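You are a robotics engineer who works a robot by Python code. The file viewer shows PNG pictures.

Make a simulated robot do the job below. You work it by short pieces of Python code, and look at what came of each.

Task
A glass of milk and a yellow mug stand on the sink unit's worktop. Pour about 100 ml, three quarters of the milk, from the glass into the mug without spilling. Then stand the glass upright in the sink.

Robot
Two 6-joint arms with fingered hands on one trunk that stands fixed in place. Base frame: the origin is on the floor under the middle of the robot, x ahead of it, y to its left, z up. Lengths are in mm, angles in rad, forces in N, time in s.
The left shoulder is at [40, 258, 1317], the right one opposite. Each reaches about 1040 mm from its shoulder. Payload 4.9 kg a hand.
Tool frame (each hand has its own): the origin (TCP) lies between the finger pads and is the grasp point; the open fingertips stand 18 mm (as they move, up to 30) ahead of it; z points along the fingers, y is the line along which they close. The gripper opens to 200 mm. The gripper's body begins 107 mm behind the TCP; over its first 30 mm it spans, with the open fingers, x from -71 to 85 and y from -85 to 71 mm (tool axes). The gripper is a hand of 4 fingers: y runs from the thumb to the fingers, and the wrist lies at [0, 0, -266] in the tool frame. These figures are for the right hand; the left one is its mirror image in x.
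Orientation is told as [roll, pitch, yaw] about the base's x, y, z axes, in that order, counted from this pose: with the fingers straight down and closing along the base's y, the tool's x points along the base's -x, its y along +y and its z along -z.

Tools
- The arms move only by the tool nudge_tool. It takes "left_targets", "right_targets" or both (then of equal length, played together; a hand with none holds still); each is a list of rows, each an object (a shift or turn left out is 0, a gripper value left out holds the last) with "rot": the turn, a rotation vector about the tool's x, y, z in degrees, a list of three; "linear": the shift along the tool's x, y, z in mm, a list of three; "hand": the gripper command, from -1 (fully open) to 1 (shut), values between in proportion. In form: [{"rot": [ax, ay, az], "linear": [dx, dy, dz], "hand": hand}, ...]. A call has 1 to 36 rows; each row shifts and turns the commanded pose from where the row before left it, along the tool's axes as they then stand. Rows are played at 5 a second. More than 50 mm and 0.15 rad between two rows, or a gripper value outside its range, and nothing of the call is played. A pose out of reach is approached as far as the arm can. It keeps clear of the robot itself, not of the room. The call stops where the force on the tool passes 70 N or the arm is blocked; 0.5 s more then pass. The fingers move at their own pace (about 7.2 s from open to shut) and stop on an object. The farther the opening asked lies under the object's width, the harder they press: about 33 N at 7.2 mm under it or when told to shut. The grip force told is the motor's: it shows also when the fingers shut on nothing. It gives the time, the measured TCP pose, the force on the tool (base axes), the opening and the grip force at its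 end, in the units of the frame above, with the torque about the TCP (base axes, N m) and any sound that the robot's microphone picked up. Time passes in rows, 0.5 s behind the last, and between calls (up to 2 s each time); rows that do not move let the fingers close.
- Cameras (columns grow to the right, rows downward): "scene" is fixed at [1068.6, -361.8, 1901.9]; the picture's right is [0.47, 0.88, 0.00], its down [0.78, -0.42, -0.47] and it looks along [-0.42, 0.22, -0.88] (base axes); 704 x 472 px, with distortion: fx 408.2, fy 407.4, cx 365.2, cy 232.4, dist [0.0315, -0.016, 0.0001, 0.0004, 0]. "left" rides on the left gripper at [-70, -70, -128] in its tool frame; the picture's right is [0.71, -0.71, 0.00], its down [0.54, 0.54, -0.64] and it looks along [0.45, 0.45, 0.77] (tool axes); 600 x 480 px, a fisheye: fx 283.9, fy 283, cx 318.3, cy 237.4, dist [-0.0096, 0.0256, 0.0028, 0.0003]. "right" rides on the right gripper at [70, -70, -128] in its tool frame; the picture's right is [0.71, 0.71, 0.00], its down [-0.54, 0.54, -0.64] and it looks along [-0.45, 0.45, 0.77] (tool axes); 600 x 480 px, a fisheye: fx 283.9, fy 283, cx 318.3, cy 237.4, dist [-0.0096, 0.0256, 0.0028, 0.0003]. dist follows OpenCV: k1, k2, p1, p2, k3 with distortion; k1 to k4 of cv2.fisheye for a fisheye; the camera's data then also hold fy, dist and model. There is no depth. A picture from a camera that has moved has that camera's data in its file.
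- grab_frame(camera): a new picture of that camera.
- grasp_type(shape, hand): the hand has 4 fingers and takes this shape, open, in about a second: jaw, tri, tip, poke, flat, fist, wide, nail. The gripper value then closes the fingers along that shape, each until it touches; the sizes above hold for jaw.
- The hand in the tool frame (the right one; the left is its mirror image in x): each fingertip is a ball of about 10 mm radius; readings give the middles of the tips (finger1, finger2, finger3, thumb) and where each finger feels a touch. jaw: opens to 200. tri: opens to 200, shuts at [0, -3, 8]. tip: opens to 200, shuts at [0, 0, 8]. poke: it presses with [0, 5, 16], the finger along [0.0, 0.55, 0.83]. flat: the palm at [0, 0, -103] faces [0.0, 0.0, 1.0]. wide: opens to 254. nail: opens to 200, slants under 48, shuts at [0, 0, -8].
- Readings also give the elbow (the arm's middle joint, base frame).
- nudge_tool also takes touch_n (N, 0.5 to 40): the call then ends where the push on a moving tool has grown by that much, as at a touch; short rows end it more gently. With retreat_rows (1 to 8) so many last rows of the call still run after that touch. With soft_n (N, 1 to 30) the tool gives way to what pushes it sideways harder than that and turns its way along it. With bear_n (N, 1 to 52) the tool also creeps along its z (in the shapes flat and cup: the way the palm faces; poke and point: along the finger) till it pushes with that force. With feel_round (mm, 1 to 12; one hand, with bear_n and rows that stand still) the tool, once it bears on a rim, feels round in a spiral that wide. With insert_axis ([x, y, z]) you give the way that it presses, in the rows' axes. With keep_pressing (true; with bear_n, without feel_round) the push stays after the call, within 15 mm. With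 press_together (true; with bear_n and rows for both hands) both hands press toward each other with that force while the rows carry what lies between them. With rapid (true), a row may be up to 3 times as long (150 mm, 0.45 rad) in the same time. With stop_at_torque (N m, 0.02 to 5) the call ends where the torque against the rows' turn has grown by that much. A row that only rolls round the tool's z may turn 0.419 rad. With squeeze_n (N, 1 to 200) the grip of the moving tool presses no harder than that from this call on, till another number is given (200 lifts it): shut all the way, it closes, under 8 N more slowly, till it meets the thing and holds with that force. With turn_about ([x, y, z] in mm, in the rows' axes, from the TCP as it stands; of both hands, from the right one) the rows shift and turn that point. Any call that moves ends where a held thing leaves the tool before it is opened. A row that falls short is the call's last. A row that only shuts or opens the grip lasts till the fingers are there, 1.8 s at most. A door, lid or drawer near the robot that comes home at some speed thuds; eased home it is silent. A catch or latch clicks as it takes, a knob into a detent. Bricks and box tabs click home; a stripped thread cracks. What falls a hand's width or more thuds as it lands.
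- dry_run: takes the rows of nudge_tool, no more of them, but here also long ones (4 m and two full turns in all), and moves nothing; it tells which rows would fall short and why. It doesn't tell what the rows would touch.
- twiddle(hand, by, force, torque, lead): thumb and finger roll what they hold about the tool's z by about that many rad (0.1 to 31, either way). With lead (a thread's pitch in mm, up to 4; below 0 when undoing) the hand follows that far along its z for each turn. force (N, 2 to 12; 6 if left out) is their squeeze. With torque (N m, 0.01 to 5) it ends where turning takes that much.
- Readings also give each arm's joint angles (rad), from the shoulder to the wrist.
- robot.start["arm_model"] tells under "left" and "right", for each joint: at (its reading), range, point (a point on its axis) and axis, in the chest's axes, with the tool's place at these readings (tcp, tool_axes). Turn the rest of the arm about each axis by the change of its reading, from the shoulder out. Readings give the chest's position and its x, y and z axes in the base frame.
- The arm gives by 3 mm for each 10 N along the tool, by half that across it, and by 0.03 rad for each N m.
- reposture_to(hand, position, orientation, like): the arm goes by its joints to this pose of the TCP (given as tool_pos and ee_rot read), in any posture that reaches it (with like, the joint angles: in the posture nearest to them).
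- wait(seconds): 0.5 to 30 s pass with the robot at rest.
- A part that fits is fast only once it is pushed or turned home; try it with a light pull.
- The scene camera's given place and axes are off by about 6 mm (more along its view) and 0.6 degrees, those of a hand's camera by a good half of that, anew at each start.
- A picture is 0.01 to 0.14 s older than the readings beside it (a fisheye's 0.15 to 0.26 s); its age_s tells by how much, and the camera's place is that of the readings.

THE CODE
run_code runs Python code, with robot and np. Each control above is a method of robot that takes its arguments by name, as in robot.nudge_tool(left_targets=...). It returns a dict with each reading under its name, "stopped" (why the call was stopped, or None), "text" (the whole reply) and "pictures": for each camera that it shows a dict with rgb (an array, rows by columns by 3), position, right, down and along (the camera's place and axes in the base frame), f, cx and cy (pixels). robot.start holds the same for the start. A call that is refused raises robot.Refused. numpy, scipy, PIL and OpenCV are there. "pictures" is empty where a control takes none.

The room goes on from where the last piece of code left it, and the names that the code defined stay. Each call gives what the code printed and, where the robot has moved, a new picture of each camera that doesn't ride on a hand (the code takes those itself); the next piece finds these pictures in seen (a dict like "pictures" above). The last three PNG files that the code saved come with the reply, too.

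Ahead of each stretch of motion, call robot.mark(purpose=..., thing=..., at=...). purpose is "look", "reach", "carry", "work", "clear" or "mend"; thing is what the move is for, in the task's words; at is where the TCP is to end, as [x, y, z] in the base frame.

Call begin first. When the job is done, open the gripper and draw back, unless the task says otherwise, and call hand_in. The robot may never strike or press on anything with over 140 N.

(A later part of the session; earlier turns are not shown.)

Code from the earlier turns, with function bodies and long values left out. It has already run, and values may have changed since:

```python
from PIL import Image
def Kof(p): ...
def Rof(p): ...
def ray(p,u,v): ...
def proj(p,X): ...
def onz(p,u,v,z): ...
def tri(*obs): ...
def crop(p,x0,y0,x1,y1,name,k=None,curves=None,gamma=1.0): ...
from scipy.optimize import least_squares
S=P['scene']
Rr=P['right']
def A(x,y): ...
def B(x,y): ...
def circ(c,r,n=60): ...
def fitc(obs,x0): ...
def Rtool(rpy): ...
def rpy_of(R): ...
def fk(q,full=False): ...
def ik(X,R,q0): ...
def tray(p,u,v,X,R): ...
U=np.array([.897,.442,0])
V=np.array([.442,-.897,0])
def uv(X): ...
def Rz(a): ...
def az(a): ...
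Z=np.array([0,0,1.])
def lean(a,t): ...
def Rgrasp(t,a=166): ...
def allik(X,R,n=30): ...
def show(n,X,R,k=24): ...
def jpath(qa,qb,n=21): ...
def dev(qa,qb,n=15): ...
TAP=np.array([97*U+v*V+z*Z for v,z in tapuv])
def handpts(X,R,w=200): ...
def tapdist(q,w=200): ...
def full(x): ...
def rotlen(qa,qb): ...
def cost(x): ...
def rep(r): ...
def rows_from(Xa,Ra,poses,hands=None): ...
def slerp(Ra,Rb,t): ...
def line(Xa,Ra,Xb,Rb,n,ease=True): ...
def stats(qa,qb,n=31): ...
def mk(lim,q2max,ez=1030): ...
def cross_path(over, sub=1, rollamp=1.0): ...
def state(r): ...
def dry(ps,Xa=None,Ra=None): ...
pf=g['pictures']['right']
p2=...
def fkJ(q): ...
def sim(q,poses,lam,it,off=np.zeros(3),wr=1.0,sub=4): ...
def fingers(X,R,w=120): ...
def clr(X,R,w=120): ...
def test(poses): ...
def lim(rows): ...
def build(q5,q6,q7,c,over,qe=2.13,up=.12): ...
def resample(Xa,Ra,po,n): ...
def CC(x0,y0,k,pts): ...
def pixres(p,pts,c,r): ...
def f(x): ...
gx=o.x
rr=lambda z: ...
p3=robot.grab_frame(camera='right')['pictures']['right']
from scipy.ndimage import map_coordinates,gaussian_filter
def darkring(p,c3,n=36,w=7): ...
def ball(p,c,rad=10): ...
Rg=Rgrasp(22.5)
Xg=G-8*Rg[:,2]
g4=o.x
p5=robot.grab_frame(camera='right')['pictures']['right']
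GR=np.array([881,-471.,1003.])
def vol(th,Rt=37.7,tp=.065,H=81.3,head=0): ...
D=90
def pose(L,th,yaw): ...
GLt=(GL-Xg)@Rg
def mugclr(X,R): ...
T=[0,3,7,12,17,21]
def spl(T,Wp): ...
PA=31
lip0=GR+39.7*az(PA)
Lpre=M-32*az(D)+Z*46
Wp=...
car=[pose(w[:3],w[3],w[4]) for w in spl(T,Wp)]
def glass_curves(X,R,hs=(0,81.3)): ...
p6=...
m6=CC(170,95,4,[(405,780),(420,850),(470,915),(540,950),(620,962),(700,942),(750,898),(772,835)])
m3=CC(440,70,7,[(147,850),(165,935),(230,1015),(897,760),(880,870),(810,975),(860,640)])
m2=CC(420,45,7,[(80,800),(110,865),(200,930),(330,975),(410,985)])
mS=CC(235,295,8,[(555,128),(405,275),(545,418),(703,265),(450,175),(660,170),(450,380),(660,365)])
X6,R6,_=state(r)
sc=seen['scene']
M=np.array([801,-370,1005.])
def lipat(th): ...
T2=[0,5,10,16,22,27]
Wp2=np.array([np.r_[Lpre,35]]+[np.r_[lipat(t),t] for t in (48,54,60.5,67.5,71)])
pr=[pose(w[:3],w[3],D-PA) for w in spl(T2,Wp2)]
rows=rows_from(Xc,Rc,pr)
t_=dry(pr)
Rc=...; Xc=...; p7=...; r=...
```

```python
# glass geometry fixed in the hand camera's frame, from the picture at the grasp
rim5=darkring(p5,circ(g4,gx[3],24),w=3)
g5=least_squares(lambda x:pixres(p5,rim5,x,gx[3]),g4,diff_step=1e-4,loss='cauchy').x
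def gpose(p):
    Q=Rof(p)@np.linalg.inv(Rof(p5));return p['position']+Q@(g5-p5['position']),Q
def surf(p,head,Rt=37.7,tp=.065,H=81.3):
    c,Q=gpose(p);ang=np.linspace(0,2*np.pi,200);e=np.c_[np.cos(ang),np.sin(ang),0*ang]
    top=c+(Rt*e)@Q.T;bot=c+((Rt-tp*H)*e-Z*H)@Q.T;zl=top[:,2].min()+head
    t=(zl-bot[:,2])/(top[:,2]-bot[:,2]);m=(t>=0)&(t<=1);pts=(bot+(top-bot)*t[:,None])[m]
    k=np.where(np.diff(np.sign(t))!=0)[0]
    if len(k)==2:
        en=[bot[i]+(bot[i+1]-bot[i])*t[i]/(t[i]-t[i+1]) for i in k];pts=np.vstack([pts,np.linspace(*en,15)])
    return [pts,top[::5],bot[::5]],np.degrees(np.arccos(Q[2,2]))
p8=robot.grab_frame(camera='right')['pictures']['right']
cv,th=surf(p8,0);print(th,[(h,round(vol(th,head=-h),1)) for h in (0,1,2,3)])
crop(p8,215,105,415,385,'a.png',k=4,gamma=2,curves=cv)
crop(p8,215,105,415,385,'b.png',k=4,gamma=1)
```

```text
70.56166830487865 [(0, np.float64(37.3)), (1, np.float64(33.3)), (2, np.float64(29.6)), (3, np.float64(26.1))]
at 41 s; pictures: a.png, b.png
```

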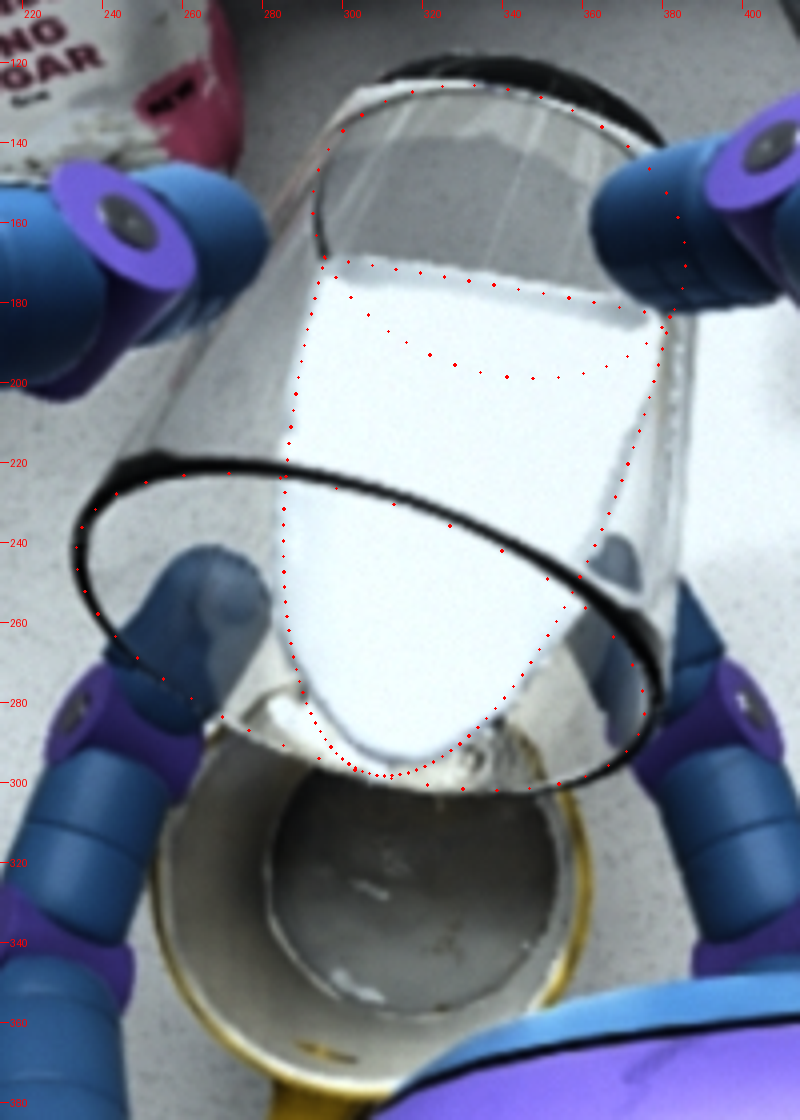

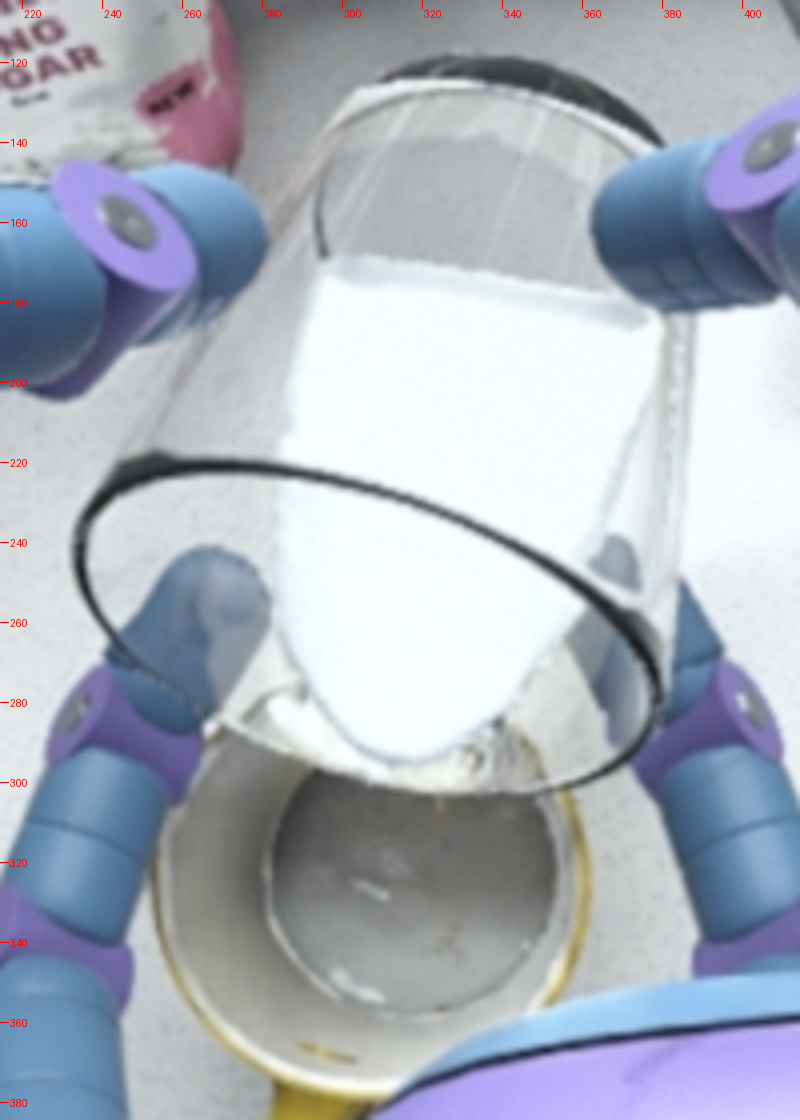

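```python
def rect(u0,u1,v0,v1,z,n=25):
    c=[(u0,v0),(u1,v0),(u1,v1),(u0,v1),(u0,v0)]
    return np.vstack([np.linspace(a[0]*U+a[1]*V+z*Z,b[0]*U+b[1]*V+z*Z,n) for a,b in zip(c,c[1:])])
for n,(u,v),z in [('top left',(445,632),918),('top front',(430,415),918),('top back',(215,630),918),('top right',(200,425),918),('floor right',(270,492),755),('floor front',(450,472),755),('floor back',(270,655),755),('drain edge',(390,575),752)]:
    print(n,uv(onz(S,u/2,v/2,z)))
cvs=[rect(-115,308,560,905,918),rect(-105,298,570,895,752),circ([428,-645,751],48)]
crop(S,40,150,300,385,'a.png',k=4,curves=cvs);crop(Rr,80,0,350,235,'b.png',k=4,curves=cvs)
# level in the mug
ml=CC(215,105,4,[(268,880),(285,945),(335,995),(410,1016),(490,995),(540,945),(560,865),(285,805)])
mr=CC(215,105,4,[(150,880),(165,960),(215,1040),(300,1090),(350,1098),(560,985),(592,880),(580,800)])
o=least_squares(lambda x:pixres(p8,mr,[x[0],x[1],1005],x[2]),[801,-370,40],diff_step=1e-4);print(o.x.round(1),o.fun.round(1));mc=o.x
o=least_squares(lambda x:pixres(p8,ml,[mc[0],mc[1],x[0]],x[1]),[945,35],diff_step=1e-4);print(o.x.round(1),o.fun.round(1))
```

```text
top left [343. 762. 918.]
top front [101. 550. 918.]
top back [113. 922. 918.]
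top right [-144.  747.  918.]
floor right [-113.  753.  755.]
floor front [ 88. 566. 755.]
floor back [ 92. 921. 755.]
drain edge [138. 741. 752.]
[ 802.9 -371.6   41.1] [-0.6 -0.2  0.8  0.5 -0.1 -1.2  0.2  0.8]
[936.8  35.6] [-0.3  0.5  0.4  0.1  0.1  0.1 -0.1 -0.7]
at 41 s; pictures: a.png, b.png
```

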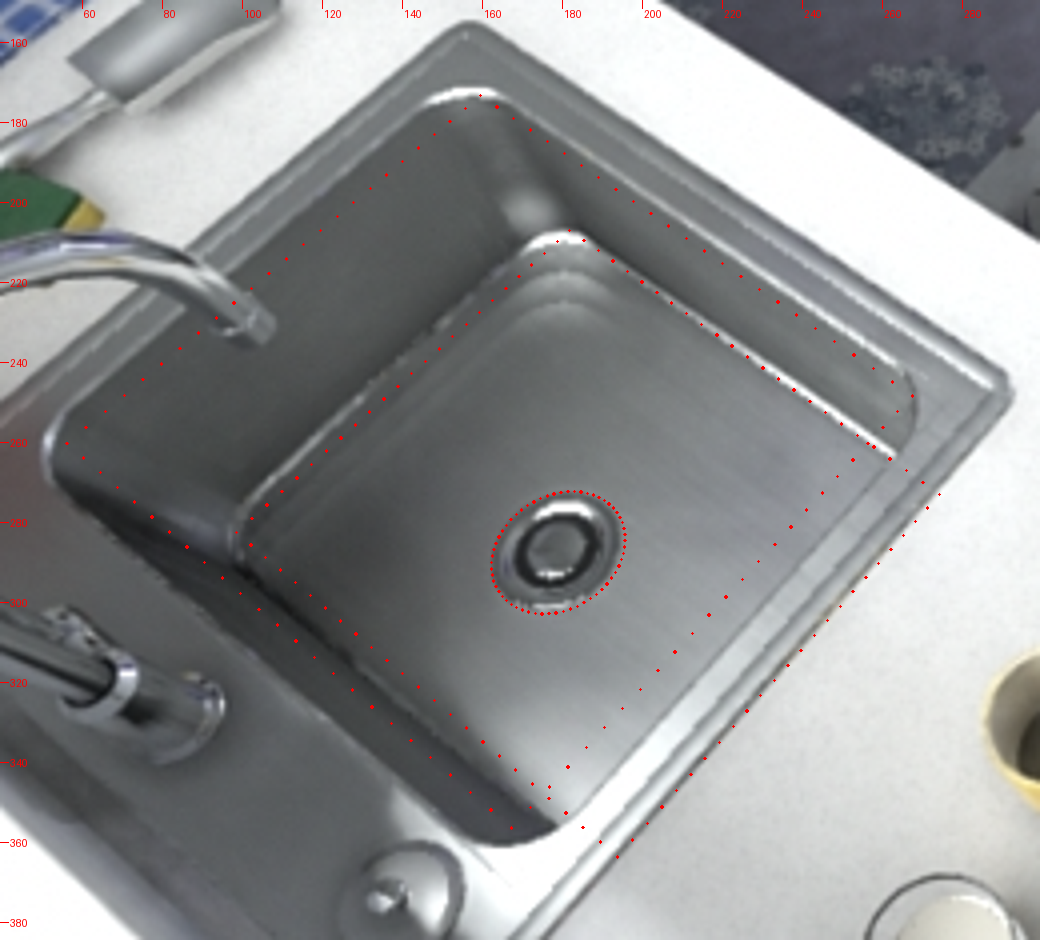

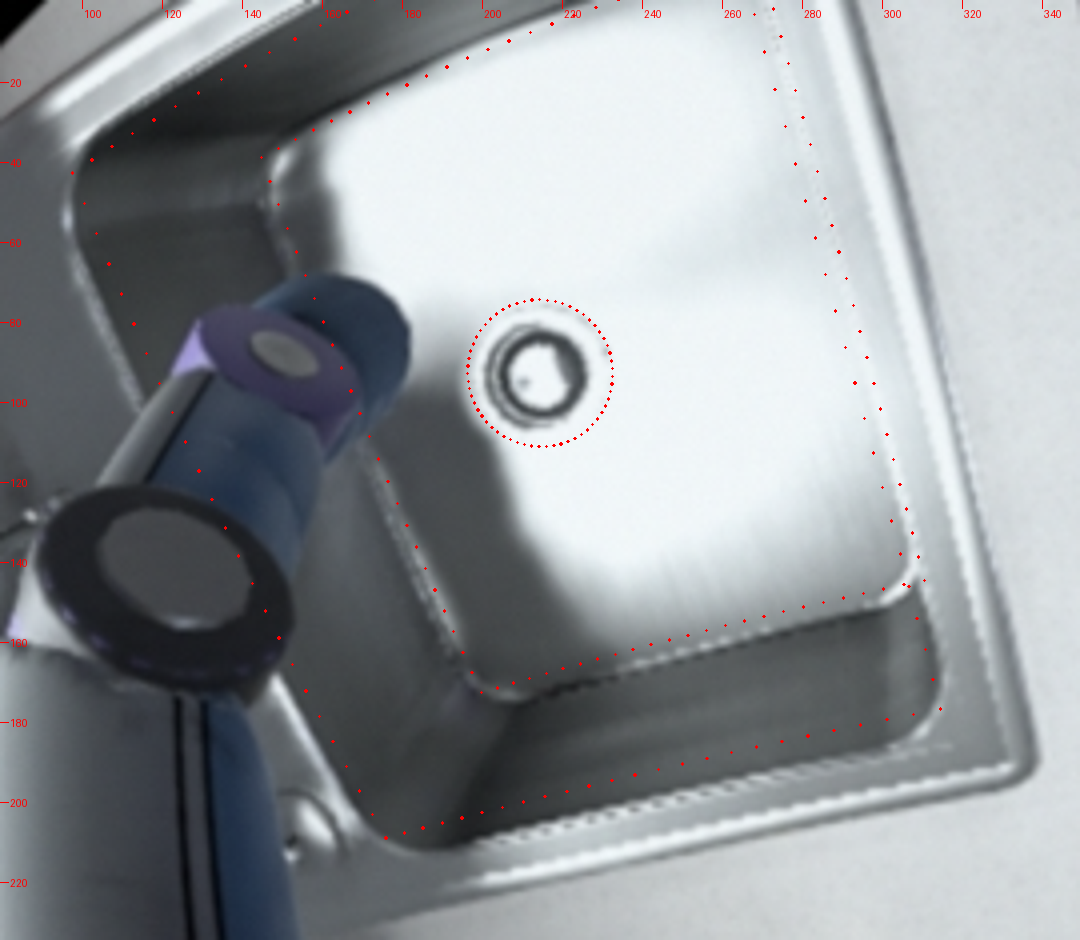

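```python
GB=GR-Z*87.5  # base centre as grasped
def poseB(B,yaw): Q=Rz(yaw);return B+Q@(Xg-GB),Q@Rg
def body(X,R,w):
    F=fingers(X,R,w)[:-1];rad=[12]*len(F)
    ex=[[80,-80,-140]]+[[45*np.cos(a),45*np.sin(a),-130] for a in np.arange(8)*np.pi/4]+[[0,0,-200],[0,0,-266]]
    return np.vstack([F,X+np.array(ex)@R.T]),np.array(rad+[25]+[35]*8+[45,70])
def sinkclr(Pts,rad):
    u,v,z=Pts@U,Pts@V,Pts[:,2];k=np.clip((z-752)/166,0,1)*12
    inside=np.min([u+108+k,310+k-u,v-566+k,905+k-v],axis=0)
    d=np.where(z<920,inside,np.hypot(np.maximum(inside,0),z-920));return (d-rad).min()
TAPd=np.vstack([np.linspace(a,b,5) for a,b in zip(TAP,TAP[1:])])
def check(q,w):
    X,R,pts=fk(q,True);B_,rad=body(X,R,w);arm=np.linspace(pts[3],pts[5],8);B_=np.vstack([B_,arm]);rad=np.r_[rad,[65]*8]
    return round(sinkclr(B_,rad)),round((np.linalg.norm(B_[:,None]-TAPd,axis=2).min(1)-rad).min()-13),round(pts[3][2])
qn=np.array(r['right_joint angles'])
for uu,vv in [(190,690),(200,710),(205,740),(180,680)]:
  for yaw in (0,-15,-30):
    q=np.array([0,.7,0,1.8,.8,-1.6,-.3]);o=[]
    for z,du,w in ((945,25,76),(850,5,105),(752,0,105)):
        X,R=poseB((uu+du)*U+vv*V+Z*z,yaw);q,e=ik(X,R,q);o.append((q.round(2).tolist(),round(e),check(q,w)))
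    print(uu,vv,yaw,*o,sep=' ')
```

```text
190 690 0 ([-0.17, 1.57, 0.0, 2.04, 1.63, -1.43, -0.37], 34, (73, 66, 1310)) ([-0.43, 1.57, 0.0, 2.01, 1.37, -1.13, -0.39], 28, (43, 85, 1302)) ([-0.47, 1.26, 0.0, 1.93, 1.13, -1.08, -0.54], 0, (25, 83, 1200))
190 690 -15 ([-0.17, 1.57, 0.0, 2.09, 1.57, -1.51, -0.01], 19, (77, 63, 1310)) ([-0.43, 1.57, 0.0, 2.06, 1.31, -1.23, -0.02], 14, (34, 88, 1302)) ([-0.36, 1.08, 0.0, 1.95, 1.06, -1.36, -0.25], 0, (17, 104, 1140))
190 690 -30 ([-0.18, 1.57, 0.0, 2.12, 1.56, -1.6, 0.3], 1, (84, 74, 1310)) ([-0.3, 1.33, 0.0, 2.08, 1.3, -1.57, 0.24], 0, (21, 87, 1222)) ([-0.26, 0.91, 0.0, 1.94, 1.0, -1.62, 0.01], 0, (13, 121, 1086))
200 710 0 ([-0.16, 1.57, 0.0, 1.98, 1.64, -1.38, -0.44], 25, (73, 55, 1310)) ([-0.41, 1.57, 0.0, 1.95, 1.4, -1.09, -0.46], 19, (42, 65, 1302)) ([-0.37, 1.16, 0.0, 1.86, 1.17, -1.17, -0.64], 0, (45, 66, 1165))
200 710 -15 ([-0.17, 1.57, 0.0, 2.04, 1.57, -1.46, -0.08], 11, (76, 53, 1310)) ([-0.42, 1.57, 0.0, 2.0, 1.33, -1.19, -0.09], 5, (38, 74, 1302)) ([-0.29, 1.02, 0.0, 1.88, 1.07, -1.4, -0.33], 0, (37, 87, 1119))
200 710 -30 ([-0.0, 1.26, 0.0, 2.05, 1.54, -1.91, 0.25], 0, (79, 61, 1201)) ([-0.19, 1.19, 0.0, 2.01, 1.29, -1.69, 0.15], 0, (31, 78, 1173)) ([-0.2, 0.88, 0.0, 1.88, 1.01, -1.63, -0.05], 0, (26, 106, 1075))
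205 740 0 ([-0.16, 1.57, 0.0, 1.91, 1.66, -1.34, -0.54], 17, (74, 24, 1310)) ([-0.4, 1.57, 0.0, 1.88, 1.45, -1.05, -0.57], 11, (43, 34, 1303)) ([-0.29, 1.11, 0.0, 1.77, 1.21, -1.21, -0.74], 0, (48, 39, 1146))
205 740 -15 ([-0.17, 1.57, 0.0, 1.96, 1.58, -1.41, -0.18], 4, (77, 40, 1310)) ([-0.34, 1.47, 0.0, 1.93, 1.36, -1.24, -0.21], 0, (37, 56, 1270)) ([-0.22, 1.0, 0.0, 1.8, 1.1, -1.4, -0.41], 0, (35, 61, 1111))
205 740 -30 ([0.07, 1.18, 0.0, 1.96, 1.52, -1.96, 0.16], 0, (77, 46, 1176)) ([-0.12, 1.13, 0.0, 1.92, 1.29, -1.7, 0.06], 0, (26, 64, 1155)) ([-0.14, 0.87, 0.0, 1.79, 1.02, -1.61, -0.12], 0, (21, 82, 1074))
180 680 0 ([-0.17, 1.57, 0.0, 2.07, 1.63, -1.46, -0.32], 42, (74, 68, 1310)) ([-0.44, 1.57, 0.0, 2.03, 1.35, -1.16, -0.34], 36, (36, 95, 1302)) ([-0.6, 1.43, 0.0, 1.96, 1.09, -0.93, -0.43], 0, (15, 93, 1254))
180 680 -15 ([-0.18, 1.57, 0.0, 2.12, 1.57, -1.54, 0.03], 26, (78, 69, 1310)) ([-0.44, 1.57, 0.0, 2.08, 1.3, -1.26, 0.02], 21, (23, 95, 1302)) ([-0.43, 1.16, 0.0, 1.98, 1.05, -1.3, -0.19], 0, (7, 112, 1166))
180 680 -30 ([-0.18, 1.57, 0.0, 2.15, 1.57, -1.63, 0.34], 8, (78, 82, 1310)) ([-0.43, 1.57, 0.0, 2.11, 1.3, -1.36, 0.33], 3, (11, 93, 1302)) ([-0.32, 0.96, 0.0, 1.98, 1.01, -1.59, 0.06], 0, (3, 128, 1102))
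at 41 s; pictures: none, as the robot has not moved
```

```python
for uu,vv in [(205,720),(200,730),(212,725),(190,715)]:
  for yaw in (-30,-40,-50):
    q=np.array([0,.7,0,1.8,.8,-1.6,-.3]);o=[]
    for z,du,w in ((945,45,76),(850,8,96),(752,0,96)):
        X,R=poseB((uu+du)*U+vv*V+Z*z,yaw);q,e=ik(X,R,q);o.append((round(q[1],2),round(q[5],2),round(e),check(q,w)))
    print(uu,vv,yaw,str(o).replace('np.float64',''))
```

```text
205 720 -30 [((0.99), (-2.18), 0, (68, 67, 1119)), ((1.11), (-1.75), 0, (26, 76, 1146)), ((0.86), (-1.64), 0, (21, 99, 1070))]
205 720 -40 [((0.86), (-2.41), 0, (67, 77, 1086)), ((0.96), (-1.97), 0, (20, 82, 1102)), ((0.78), (-1.78), 0, (13, 111, 1048))]
205 720 -50 [((0.76), (-2.64), 0, (67, 91, 1065)), ((0.85), (-2.17), 0, (17, 88, 1070)), ((0.7), (-1.91), 0, (8, 121, 1029))]
200 730 -30 [((1.04), (-2.12), 0, (69, 59, 1132)), ((1.16), (-1.69), 0, (31, 68, 1162)), ((0.89), (-1.6), 0, (26, 88, 1079))]
200 730 -40 [((0.9), (-2.35), 0, (69, 68, 1097)), ((1.01), (-1.92), 0, (25, 73, 1114)), ((0.81), (-1.75), 0, (18, 100, 1056))]
200 730 -50 [((0.79), (-2.58), 0, (68, 81, 1073)), ((0.89), (-2.12), 0, (22, 78, 1080)), ((0.73), (-1.88), 0, (13, 110, 1037))]
212 725 -30 [((0.94), (-2.22), 0, (65, 69, 1106)), ((1.05), (-1.8), 0, (19, 78, 1127)), ((0.83), (-1.65), 0, (14, 97, 1062))]
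212 725 -40 [((0.82), (-2.43), 0, (65, 78, 1079)), ((0.92), (-2.0), 0, (14, 83, 1090)), ((0.75), (-1.79), 0, (6, 110, 1042))]
212 725 -50 [((0.73), (-2.65), 0, (65, 91, 1061)), ((0.81), (-2.18), 0, (11, 89, 1062)), ((0.68), (-1.92), 0, (1, 121, 1025))]
190 715 -30 [((1.13), (-2.05), 0, (74, 62, 1158)), ((1.28), (-1.59), 0, (40, 71, 1205)), ((0.93), (-1.58), 0, (36, 98, 1092))]
190 715 -40 [((0.96), (-2.32), 0, (73, 74, 1111)), ((1.08), (-1.87), 0, (35, 76, 1137)), ((0.84), (-1.74), 0, (21, 108, 1065))]
190 715 -50 [((0.84), (-2.58), 0, (73, 88, 1080)), ((0.94), (-2.1), 0, (31, 82, 1094)), ((0.76), (-1.88), 0, (5, 118, 1042))]
at 41 s; pictures: none, as the robot has not moved
```

```python
ths=[71.6]+[72.2]*8
fin=[pose(lipat(t),t,D-PA) for t in ths]
Lb=M-34*az(D)+Z*48
Wp3=np.array([np.r_[lipat(72.2),72.2],np.r_[lipat(54)+Z*2,54],np.r_[Lb,30]])
fin+=[pose(w[:3],w[3],D-PA) for w in spl([0,4,9],Wp3)]
rows=rows_from(Xc,Rc,fin);t_=dry(fin);print(np.min([mugclr(*p) for p in fin],axis=0),lim(rows),t_)
if 'every' in t_:
    robot.mark(purpose='work',thing='pour milk from the glass into the yellow mug',at=fin[-1][0].round().tolist())
    r=robot.nudge_tool(right_targets=rows);rep(r);Xc,Rc=fin[-1]
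    p9=robot.grab_frame(camera='right')['pictures']['right'];crop(p9,200,95,440,365,'a.png',k=4,gamma=1.6)
def poseBT(B,th,yaw): Q=lean(PA+yaw,th)@Rz(yaw);return B+Q@(Xg-GB),Q@Rg
Bn=Xc+Rc@Rg.T@(GB-Xg);print(Bn,uv(Bn))
def W_(u,v,z): return u*U+v*V+z*Z
Bs=W_(197,725,752)
T4=[0,5,11,17,22,27]
Wp4=np.array([np.r_[Bn,30,59],np.r_[W_(465,765,990),12,42],np.r_[W_(350,735,972),0,4],np.r_[W_(238,725,942),0,-26],np.r_[W_(210,725,855),0,-30],np.r_[W_(197,725,775),0,-30]])
car2=[poseBT(w[:3],w[3],w[4]) for w in spl(T4,Wp4)]
q=np.array(r['right_joint angles'])
for X,R in car2:
    q,e=ik(X,R,q);print(X.round(),q.round(2),round(e),mugclr(X,R)[:2],check(q,76),round(sinkclr(X+GLt@R.T,0)))
print(lim(rows_from(Xc,Rc,car2)),dry(car2))
```

```text
[14 12 62] (np.float64(4.99373982769205), np.float64(0.11039840865490201)) every row is in reach
{'stopped': None, 'time': 47.1, 'right_tool_pos': [800.6, -456.0, 1048.6], 'right_ee_rot': [-0.362, -0.004, 0.863], 'right_wrist_force': [-0.1, 0.3, -3.6], 'right_ft_torque': [0.05, -0.04, 0.05], 'right_gripper_width': 70.4, 'right_finger_force': 15.0, 'right_shape': 'jaw', 'right_fingertips': [[46.8, 1.0, 8.2], [-0.2, 47.1, 8.9], [-49.2, 1.3, 7.9], [-0.2, -41.4, 8.0]], 'right_touch': [[39.2, 1.0, 10.8], [1.2, 41.3, 7.2], [-43.0, -0.1, 5.1], [-0.6, -34.5, 8.3]], 'right_joint angles': [0.993, 0.229, 0.0, 1.037, 0.684, -2.14, -1.881], 'right_elbow': [362.1, -343.9, 1147.2], "right joints allow a turn about the tool's z of": [4.887, -1.047]}
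["right joints allow a turn about the tool's z of: [4.887, -1.047]", 'stops so far: 1']
[ 801.         -482.13120853  997.07277717] [505. 787. 997.]
[ 798. -457. 1048.] [ 1.    0.24  0.    1.03  0.72 -2.16 -1.85] 0 (21, 20) (92, 223, 1147) 61
[ 792. -460. 1048.] [ 1.    0.27  0.    1.04  0.81 -2.19 -1.77] 0 (23, 24) (94, 211, 1147) 62
[ 782. -464. 1048.] [ 0.98  0.31  0.    1.07  0.93 -2.24 -1.65] 0 (27, 29) (97, 195, 1144) 63
[ 770. -468. 1047.] [ 0.95  0.35  0.    1.12  1.05 -2.27 -1.53] 0 (32, 35) (98, 176, 1137) 63
[ 757. -472. 1046.] [ 0.9   0.39  0.    1.18  1.15 -2.29 -1.41] 0 (38, 41) (95, 160, 1127) 63
[ 743. -475. 1044.] [ 0.85  0.43  0.    1.26  1.23 -2.31 -1.27] 0 (46, 49) (92, 145, 1115) 63
[ 724. -481. 1042.] [ 0.77  0.48  0.    1.35  1.31 -2.32 -1.12] 0 (59, 61) (88, 130, 1102) 62
[ 702. -487. 1039.] [ 0.69  0.54  0.    1.46  1.38 -2.3  -0.97] 0 (76, 76) (84, 114, 1090) 60
[ 679. -494. 1036.] [ 0.6   0.61  0.    1.57  1.42 -2.26 -0.82] 0 (95, 92) (79, 100, 1082) 58
[ 657. -500. 1033.] [ 0.52  0.68  0.    1.66  1.45 -2.22 -0.67] 0 (114, 109) (75, 90, 1080) 56
[ 636. -506. 1029.] [ 0.45  0.74  0.    1.74  1.46 -2.19 -0.54] 0 (133, 122) (72, 78, 1081) 53
[ 617. -511. 1025.] [ 0.38  0.79  0.    1.8   1.47 -2.18 -0.4 ] 0 (151, 135) (71, 75, 1085) 49
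[ 596. -518. 1021.] [ 0.32  0.86  0.    1.85  1.48 -2.16 -0.26] 0 (172, 150) (75, 78, 1094) 45
[ 576. -526. 1017.] [ 0.25  0.93  0.    1.91  1.49 -2.13 -0.13] 0 (193, 165) (78, 82, 1109) 41
[ 557. -534. 1012.] [ 0.18  1.01  0.    1.95  1.5  -2.08 -0.02] 0 (212, 178) (74, 66, 1128) 42
[ 542. -540. 1006.] [ 0.12  1.1   0.    1.97  1.51 -2.02  0.07] 0 (228, 187) (72, 57, 1150) 49
[ 531. -545.  999.] [ 0.06  1.17  0.    1.99  1.51 -1.95  0.11] 0 (239, 194) (70, 56, 1170) 55
[ 524. -548.  987.] [ 0.    1.21  0.    2.    1.49 -1.87  0.13] 0 (246, 198) (65, 61, 1184) 59
[ 519. -551.  971.] [-0.05  1.23  0.    2.    1.45 -1.81  0.14] 0 (252, 201) (58, 62, 1188) 64
[ 514. -553.  951.] [-0.09  1.21  0.    1.99  1.4  -1.77  0.14] 0 (258, 205) (48, 60, 1183) 68
[ 510. -555.  930.] [-0.12  1.19  0.    1.98  1.35 -1.74  0.12] 0 (262, 209) (40, 63, 1172) 71
[ 506. -557.  912.] [-0.14  1.15  0.    1.97  1.3  -1.72  0.11] 0 (266, 213) (36, 69, 1162) 74
[ 503. -559.  893.] [-0.16  1.12  0.    1.95  1.25 -1.69  0.08] 0 (270, 216) (31, 78, 1150) 76
[ 500. -560.  872.] [-0.18  1.07  0.    1.93  1.19 -1.66  0.05] 0 (273, 220) (28, 87, 1134) 78
[ 497. -561.  852.] [-0.19  1.02  0.    1.91  1.14 -1.64  0.01] 0 (276, 223) (30, 85, 1119) 79
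[ 495. -562.  838.] [-0.2   0.99  0.    1.89  1.1  -1.62 -0.01] 0 (278, 225) (31, 86, 1108) 80
[ 495. -563.  832.] [-0.2   0.98  0.    1.88  1.09 -1.62 -0.02] 0 (279, 225) (31, 86, 1104) 81
(np.float64(24.080710836701186), np.float64(0.12806685567358553)) every row is in reach
at 48 s; pictures: scene, a.png
```

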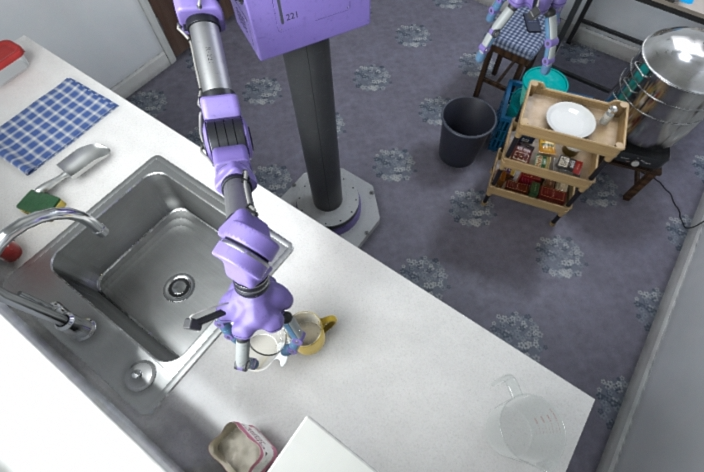

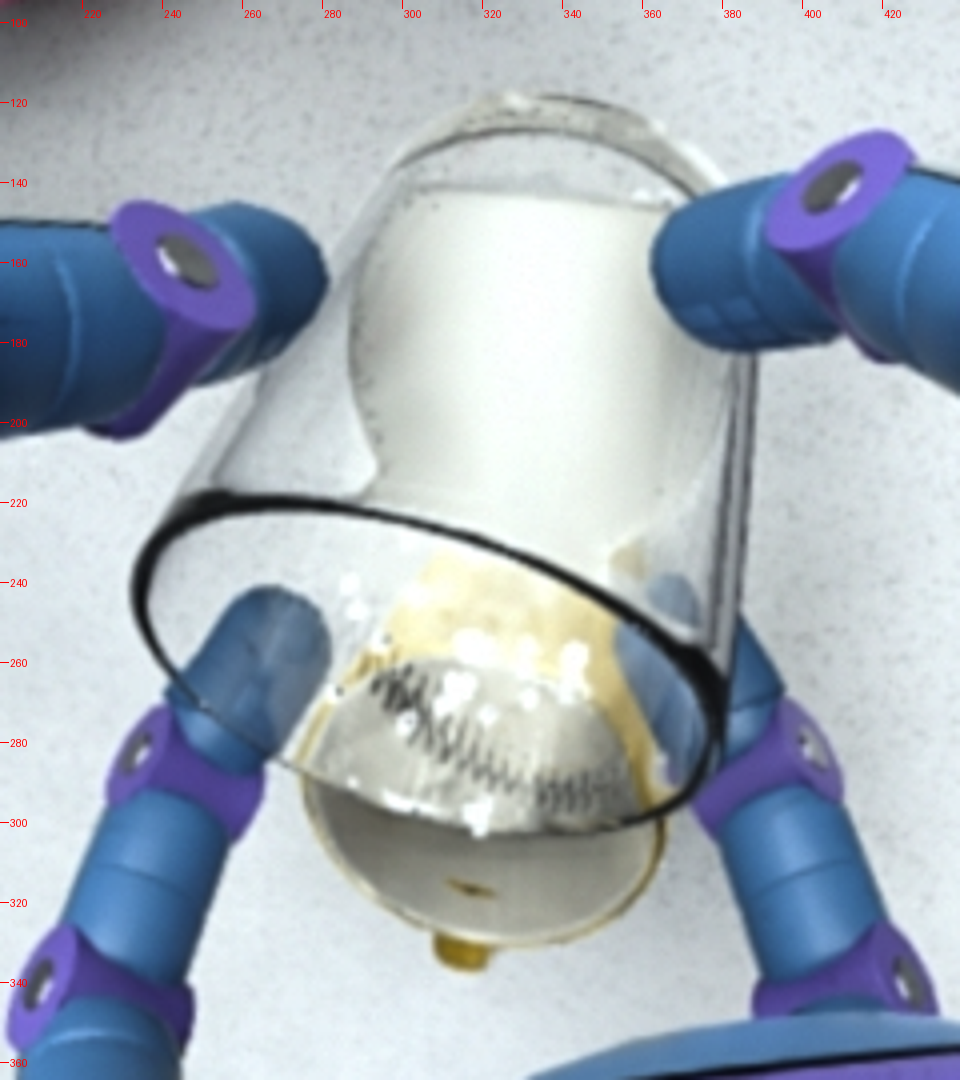

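```python
from scipy.optimize import brentq
p9=robot.grab_frame(camera='right')['pictures']['right'];sc=robot.grab_frame(camera='scene')['pictures']['scene']
_,th=surf(p9,0);hd=brentq(lambda h:vol(th,head=h)-33,0,80) if vol(th,head=80)<33 else brentq(lambda h:vol(th,head=h)-33,-80,0);print(th,hd)
cv,_=surf(p9,-abs(hd))
crop(p9,200,95,440,365,'a.png',k=4,gamma=1.6,curves=cv)
crop(sc,230,295,345,390,'b.png',k=9,gamma=1.8)
crop(sc,230,295,345,390,'c.png',k=9,gamma=1.8,curves=[c_+[-7,0,0] for c_ in cv])
```

```text
29.98529724879643 -44.11927045703661
at 48 s; pictures: a.png, b.png, c.png
```

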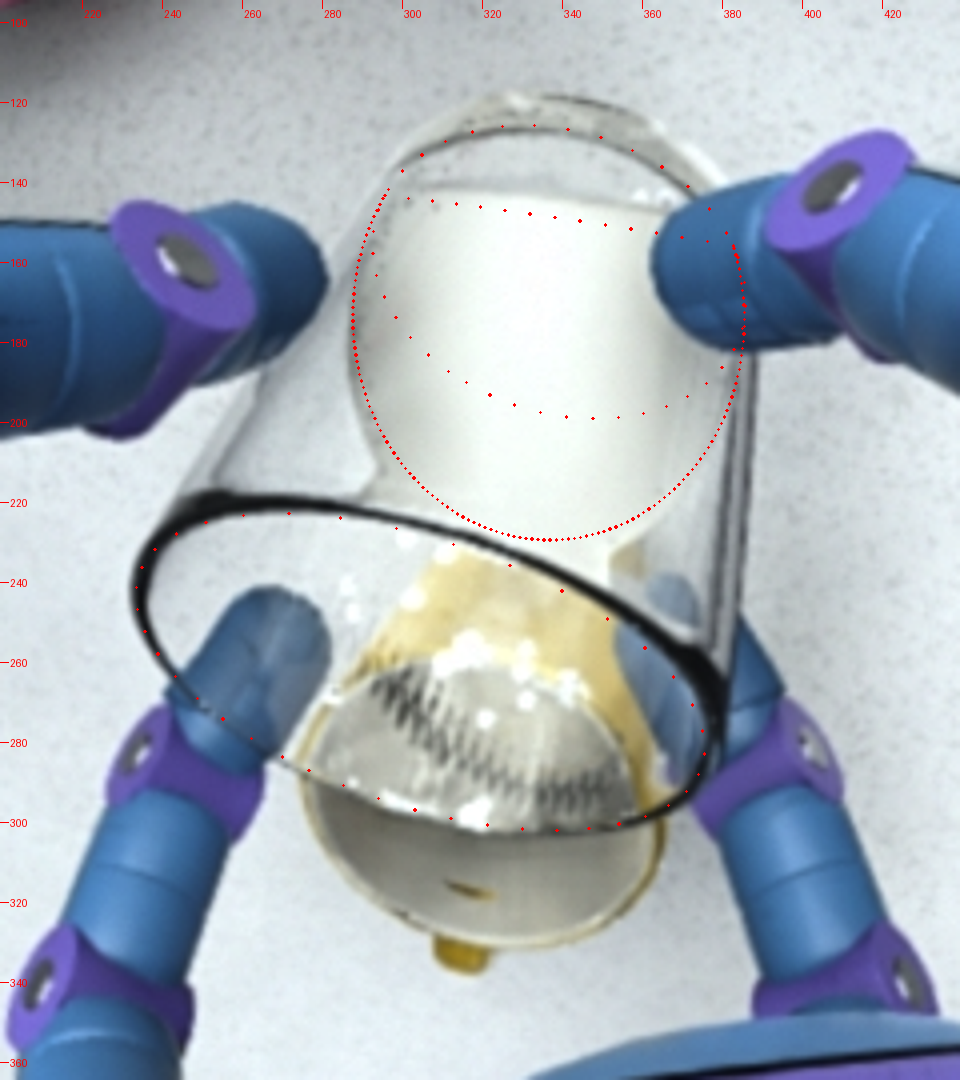

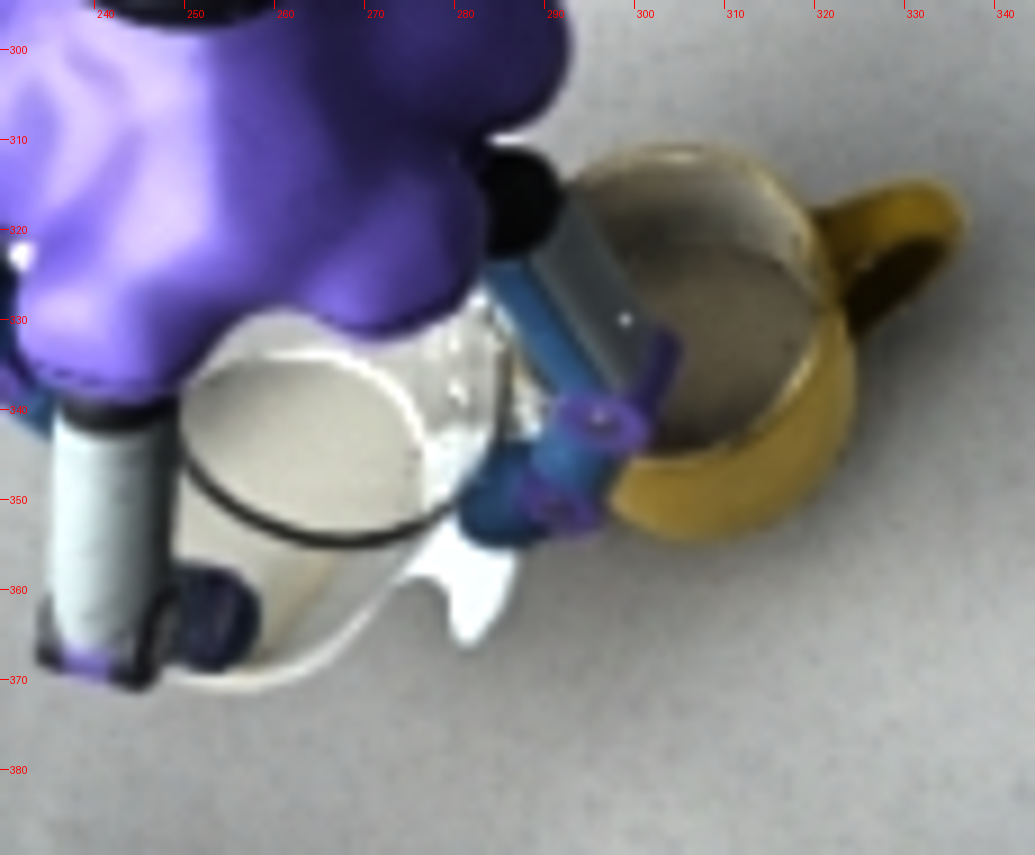

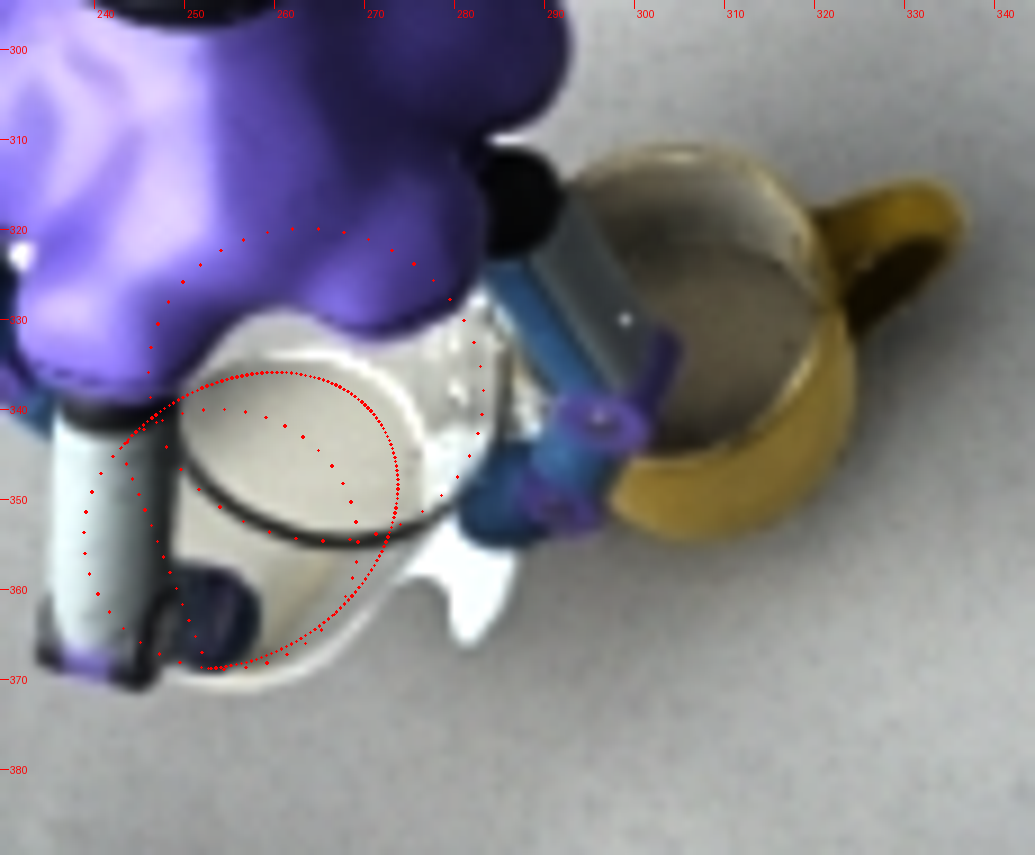

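```python
def avg(cam,n=12):
    ps_=[robot.grab_frame(camera=cam)['pictures'][cam] for _ in range(n)];p=dict(ps_[-1]);p['rgbf']=np.mean([x['rgb'].astype(float) for x in ps_],0);p['rgb']=p['rgbf'].round().astype(np.uint8);return p
sa=avg('scene');pa9=avg('right',6)
crop(S,275,302,335,362,'t1.png',k=12,gamma=.8);crop(sa,275,302,335,362,'t2.png',k=12,gamma=.8)
def side(a,b,n):
    a,b=Image.open(a),Image.open(b);im=Image.new('RGB',(a.width+b.width,max(a.height,b.height)));im.paste(a,(0,0));im.paste(b,(a.width,0));im.save(n)
crop(p6,240,170,420,350,'t3.png',k=4,gamma=3);crop(pa9,240,170,420,350,'t4.png',k=4,gamma=3)
crop(p7,240,260,380,390,'t5.png',k=5,gamma=.9);crop(p8,240,260,380,390,'t6.png',k=5,gamma=.9)
side('t1.png','t2.png','a.png');side('t3.png','t4.png','b.png');side('t5.png','t6.png','c.png')
print([onz(S,u,v,915).round() for u,v in [(281,366),(286,357),(276,358),(279,343)]],p8['position'],p9['position'],p6['position'])
```

```text
[array([ 821., -452.,  915.]), array([ 808., -433.,  915.]), array([ 799., -455.,  915.]), array([ 770., -435.,  915.])] [ 770.4 -387.1 1209.8] [ 769.6 -523.1 1191.8] [ 765.4 -508.1 1202.4]
at 48 s; pictures: a.png, b.png, c.png
```

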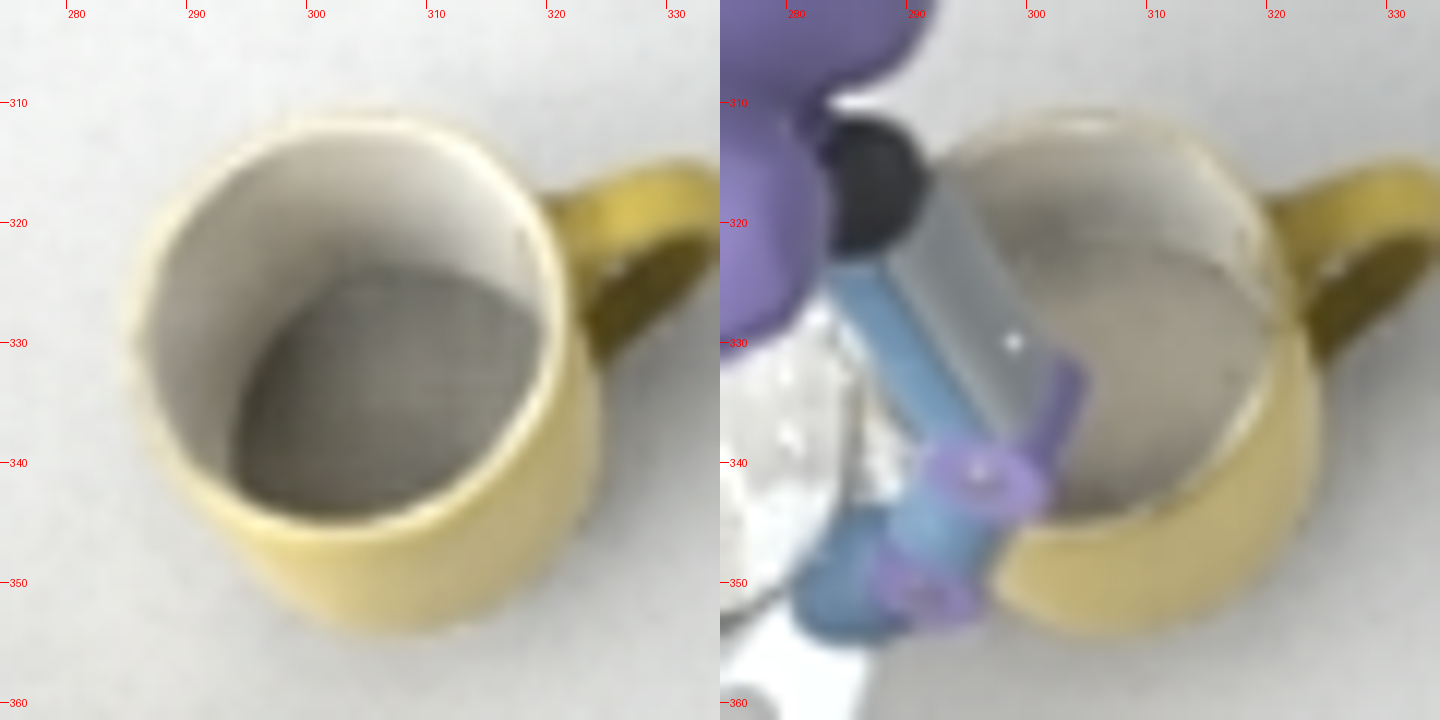

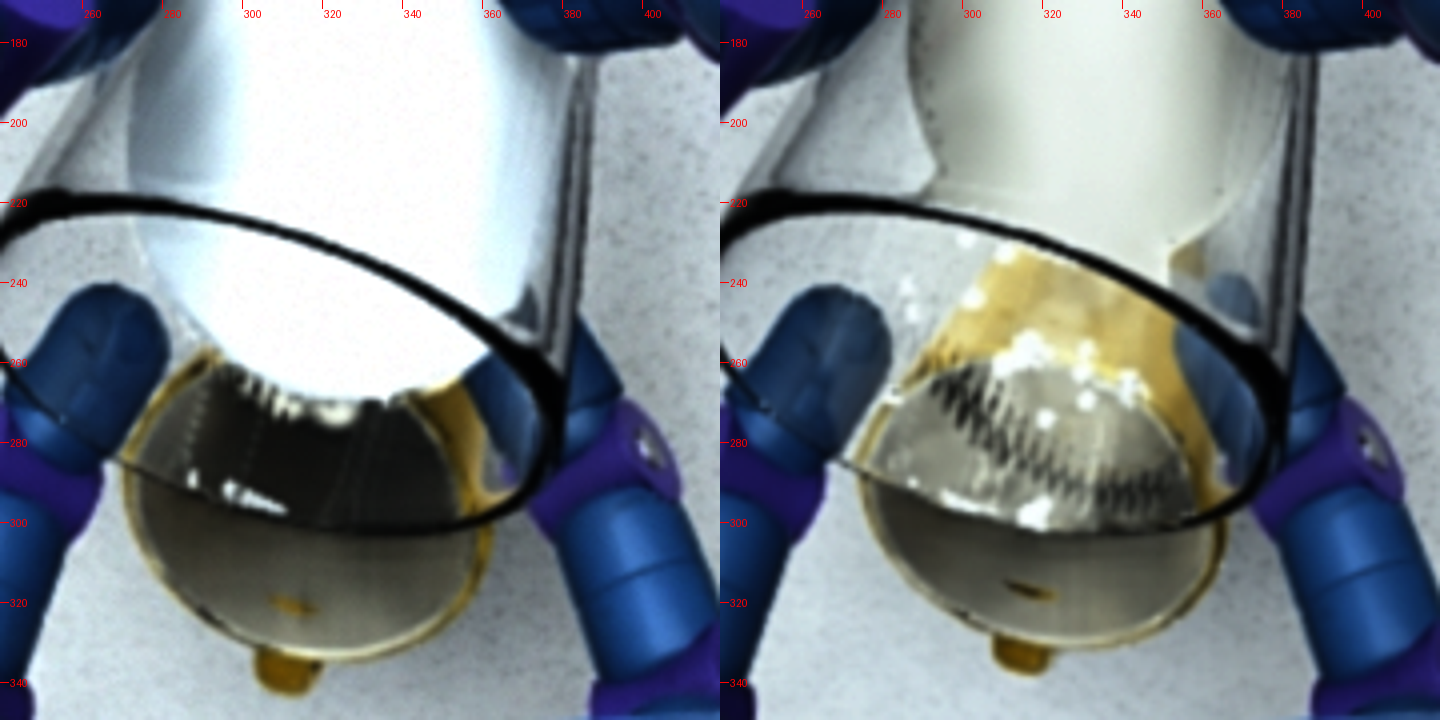

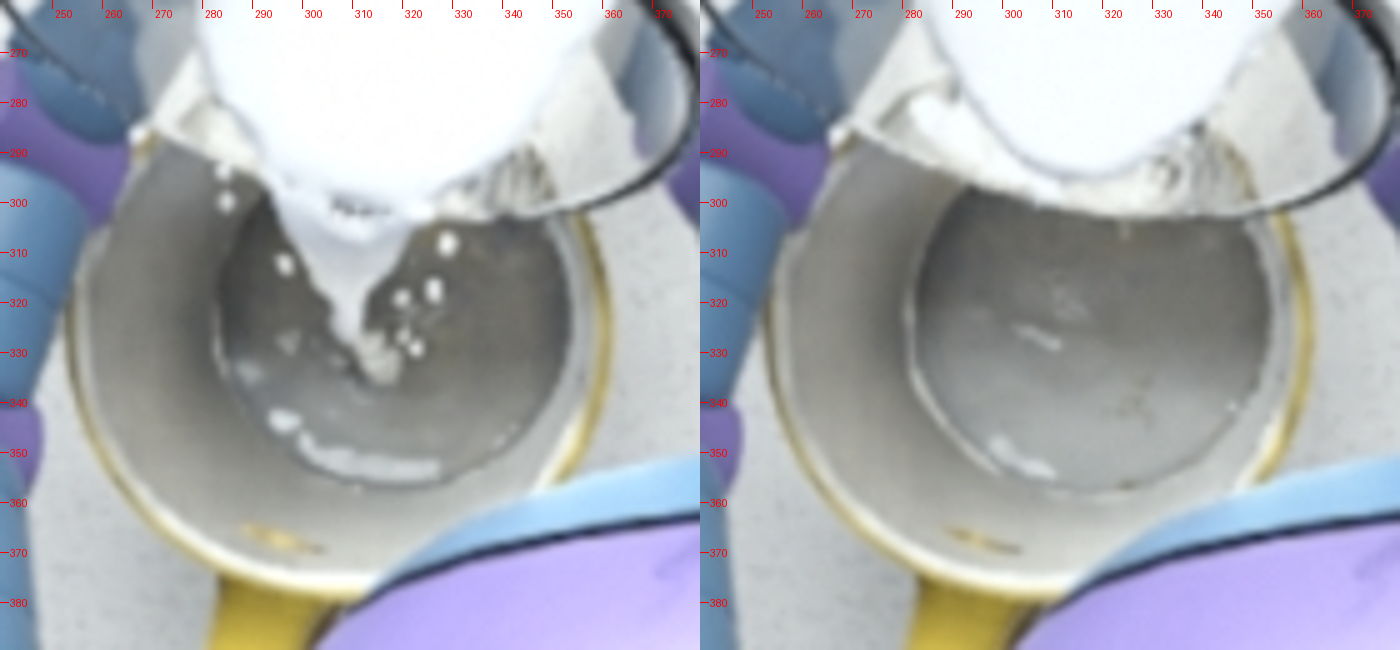

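```python
def edges(p,c,r_,angs,w,mode,sg=.5):
    g=gaussian_filter((p['rgbf'] if 'rgbf' in p else p['rgb'].astype(float)).mean(2),sg);out=[];cen=proj(p,c)[0]
    for a in angs:
        u0=proj(p,c+r_*az(a))[0];nn=u0-cen;nn/=np.linalg.norm(nn);ss=np.arange(-w,w,.05);pts=u0+np.outer(ss,nn)
        v=map_coordinates(g,[pts[:,1],pts[:,0]],order=3);out.append(pts[np.gradient(v).argmax() if mode=='up' else v.argmax()])
    return out
Ms=np.array([793.3,-370,1005.8])
rimp=edges(S,Ms,39,range(0,360,15),2,'max')
o=least_squares(lambda x:pixres(S,rimp,[x[0],x[1],1005],x[2]),[793,-370,39],diff_step=1e-3,loss='soft_l1',f_scale=.3);print('rim',o.x.round(1),o.fun.round(1));cs=o.x
fl=edges(S,np.array([cs[0],cs[1],921]),35,range(120,270,10),2.5,'up')
mi=edges(sa,np.array([cs[0],cs[1],938]),35.5,range(115,165,6),2,'up')
def rad_at(p,pts,c,z): return np.array([np.hypot(*(onz(p,*q,z)[:2]-c[:2])) for q in pts])
for z in (916,920,924,928): print('floor',z,rad_at(S,fl,cs,z).round(1))
for z in (935,940,945,950): print('milk',z,rad_at(sa,mi,cs,z).round(1))
r8=edges(p8,np.array([mc[0],mc[1],1005]),39,list(range(0,100,10))+list(range(150,200,10)),2.5,'max')
o=least_squares(lambda x:rad_at(p8,r8,x,1005)-x[2],[803,-371,39],loss='soft_l1',f_scale=.3);print('rim8',o.x.round(1),o.fun.round(1));c8=o.x
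m8=edges(p8,np.array([mc[0],mc[1],937]),35.5,range(-30,215,12),2.5,'up')
o=least_squares(lambda x:rad_at(p8,m8,c8,x[0])-x[1],[937,35],loss='soft_l1',f_scale=.3);print('milk8',o.x.round(1),o.fun.round(1))
for z in (935,940,945,950): print('milk8',z,np.median(rad_at(p8,m8,c8,z)).round(1))
crop(pf,460,0,590,80,'a.png',k=8)
```

```text
rim [ 791.  -371.4   40.7] [ 0.1  0.3  0.3  0.6  0.4 -0.1 -0.3 -0.9 -0.9 -1.1  0.6  0.6  0.4  0.3
 -1.4  0.2 -0.8  0.   0.6  0.8 -1.1 -0.8 -0.4 -0.1]
floor 916 [35.6 35.1 35.2 35.1 42.6 42.7 34.2 32.9 32.7 32.2 31.8 31.8 31.5 40.5
 33.2]
floor 920 [34.9 34.2 34.2 34.  41.4 41.5 32.9 31.6 31.5 31.  30.8 30.9 30.8 39.9
 32.8]
floor 924 [34.2 33.4 33.3 32.9 40.2 40.2 31.6 30.4 30.3 29.9 29.8 30.  30.1 39.3
 32.5]
floor 928 [33.6 32.6 32.3 31.8 38.9 38.9 30.4 29.1 29.1 28.8 28.8 29.1 29.4 38.8
 32.1]
milk 935 [36.7 36.5 35.6 35.8 40.9 40.5 34.5 34.7 41.2]
milk 940 [36.  35.6 34.6 34.7 39.6 39.1 33.1 33.2 39.7]
milk 945 [35.3 34.7 33.6 33.6 38.4 37.8 31.7 31.7 38.1]
milk 950 [34.6 33.9 32.7 32.5 37.2 36.5 30.3 30.2 36.5]
rim8 [ 802.9 -371.3   38.2] [-0.1 -0.6  2.6  2.6 -0.5 -0.1  0.1  0.   0.1  0.1 -1.2 -0.  -0.2  0.2
  0.3]
milk8 [935.1  35.1] [-0.1 -0.2 -0.5 -0.5 -0.7  0.4  0.1 -0.1 -0.2  1.3  0.3  0.5  0.1  0.4
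  0.6  0.1  0.1 -0.1 -0.1 -0.2 -0.5]
milk8 935 35.1
milk8 940 34.6
milk8 945 34.0
milk8 950 33.3
at 48 s; pictures: a.png
```

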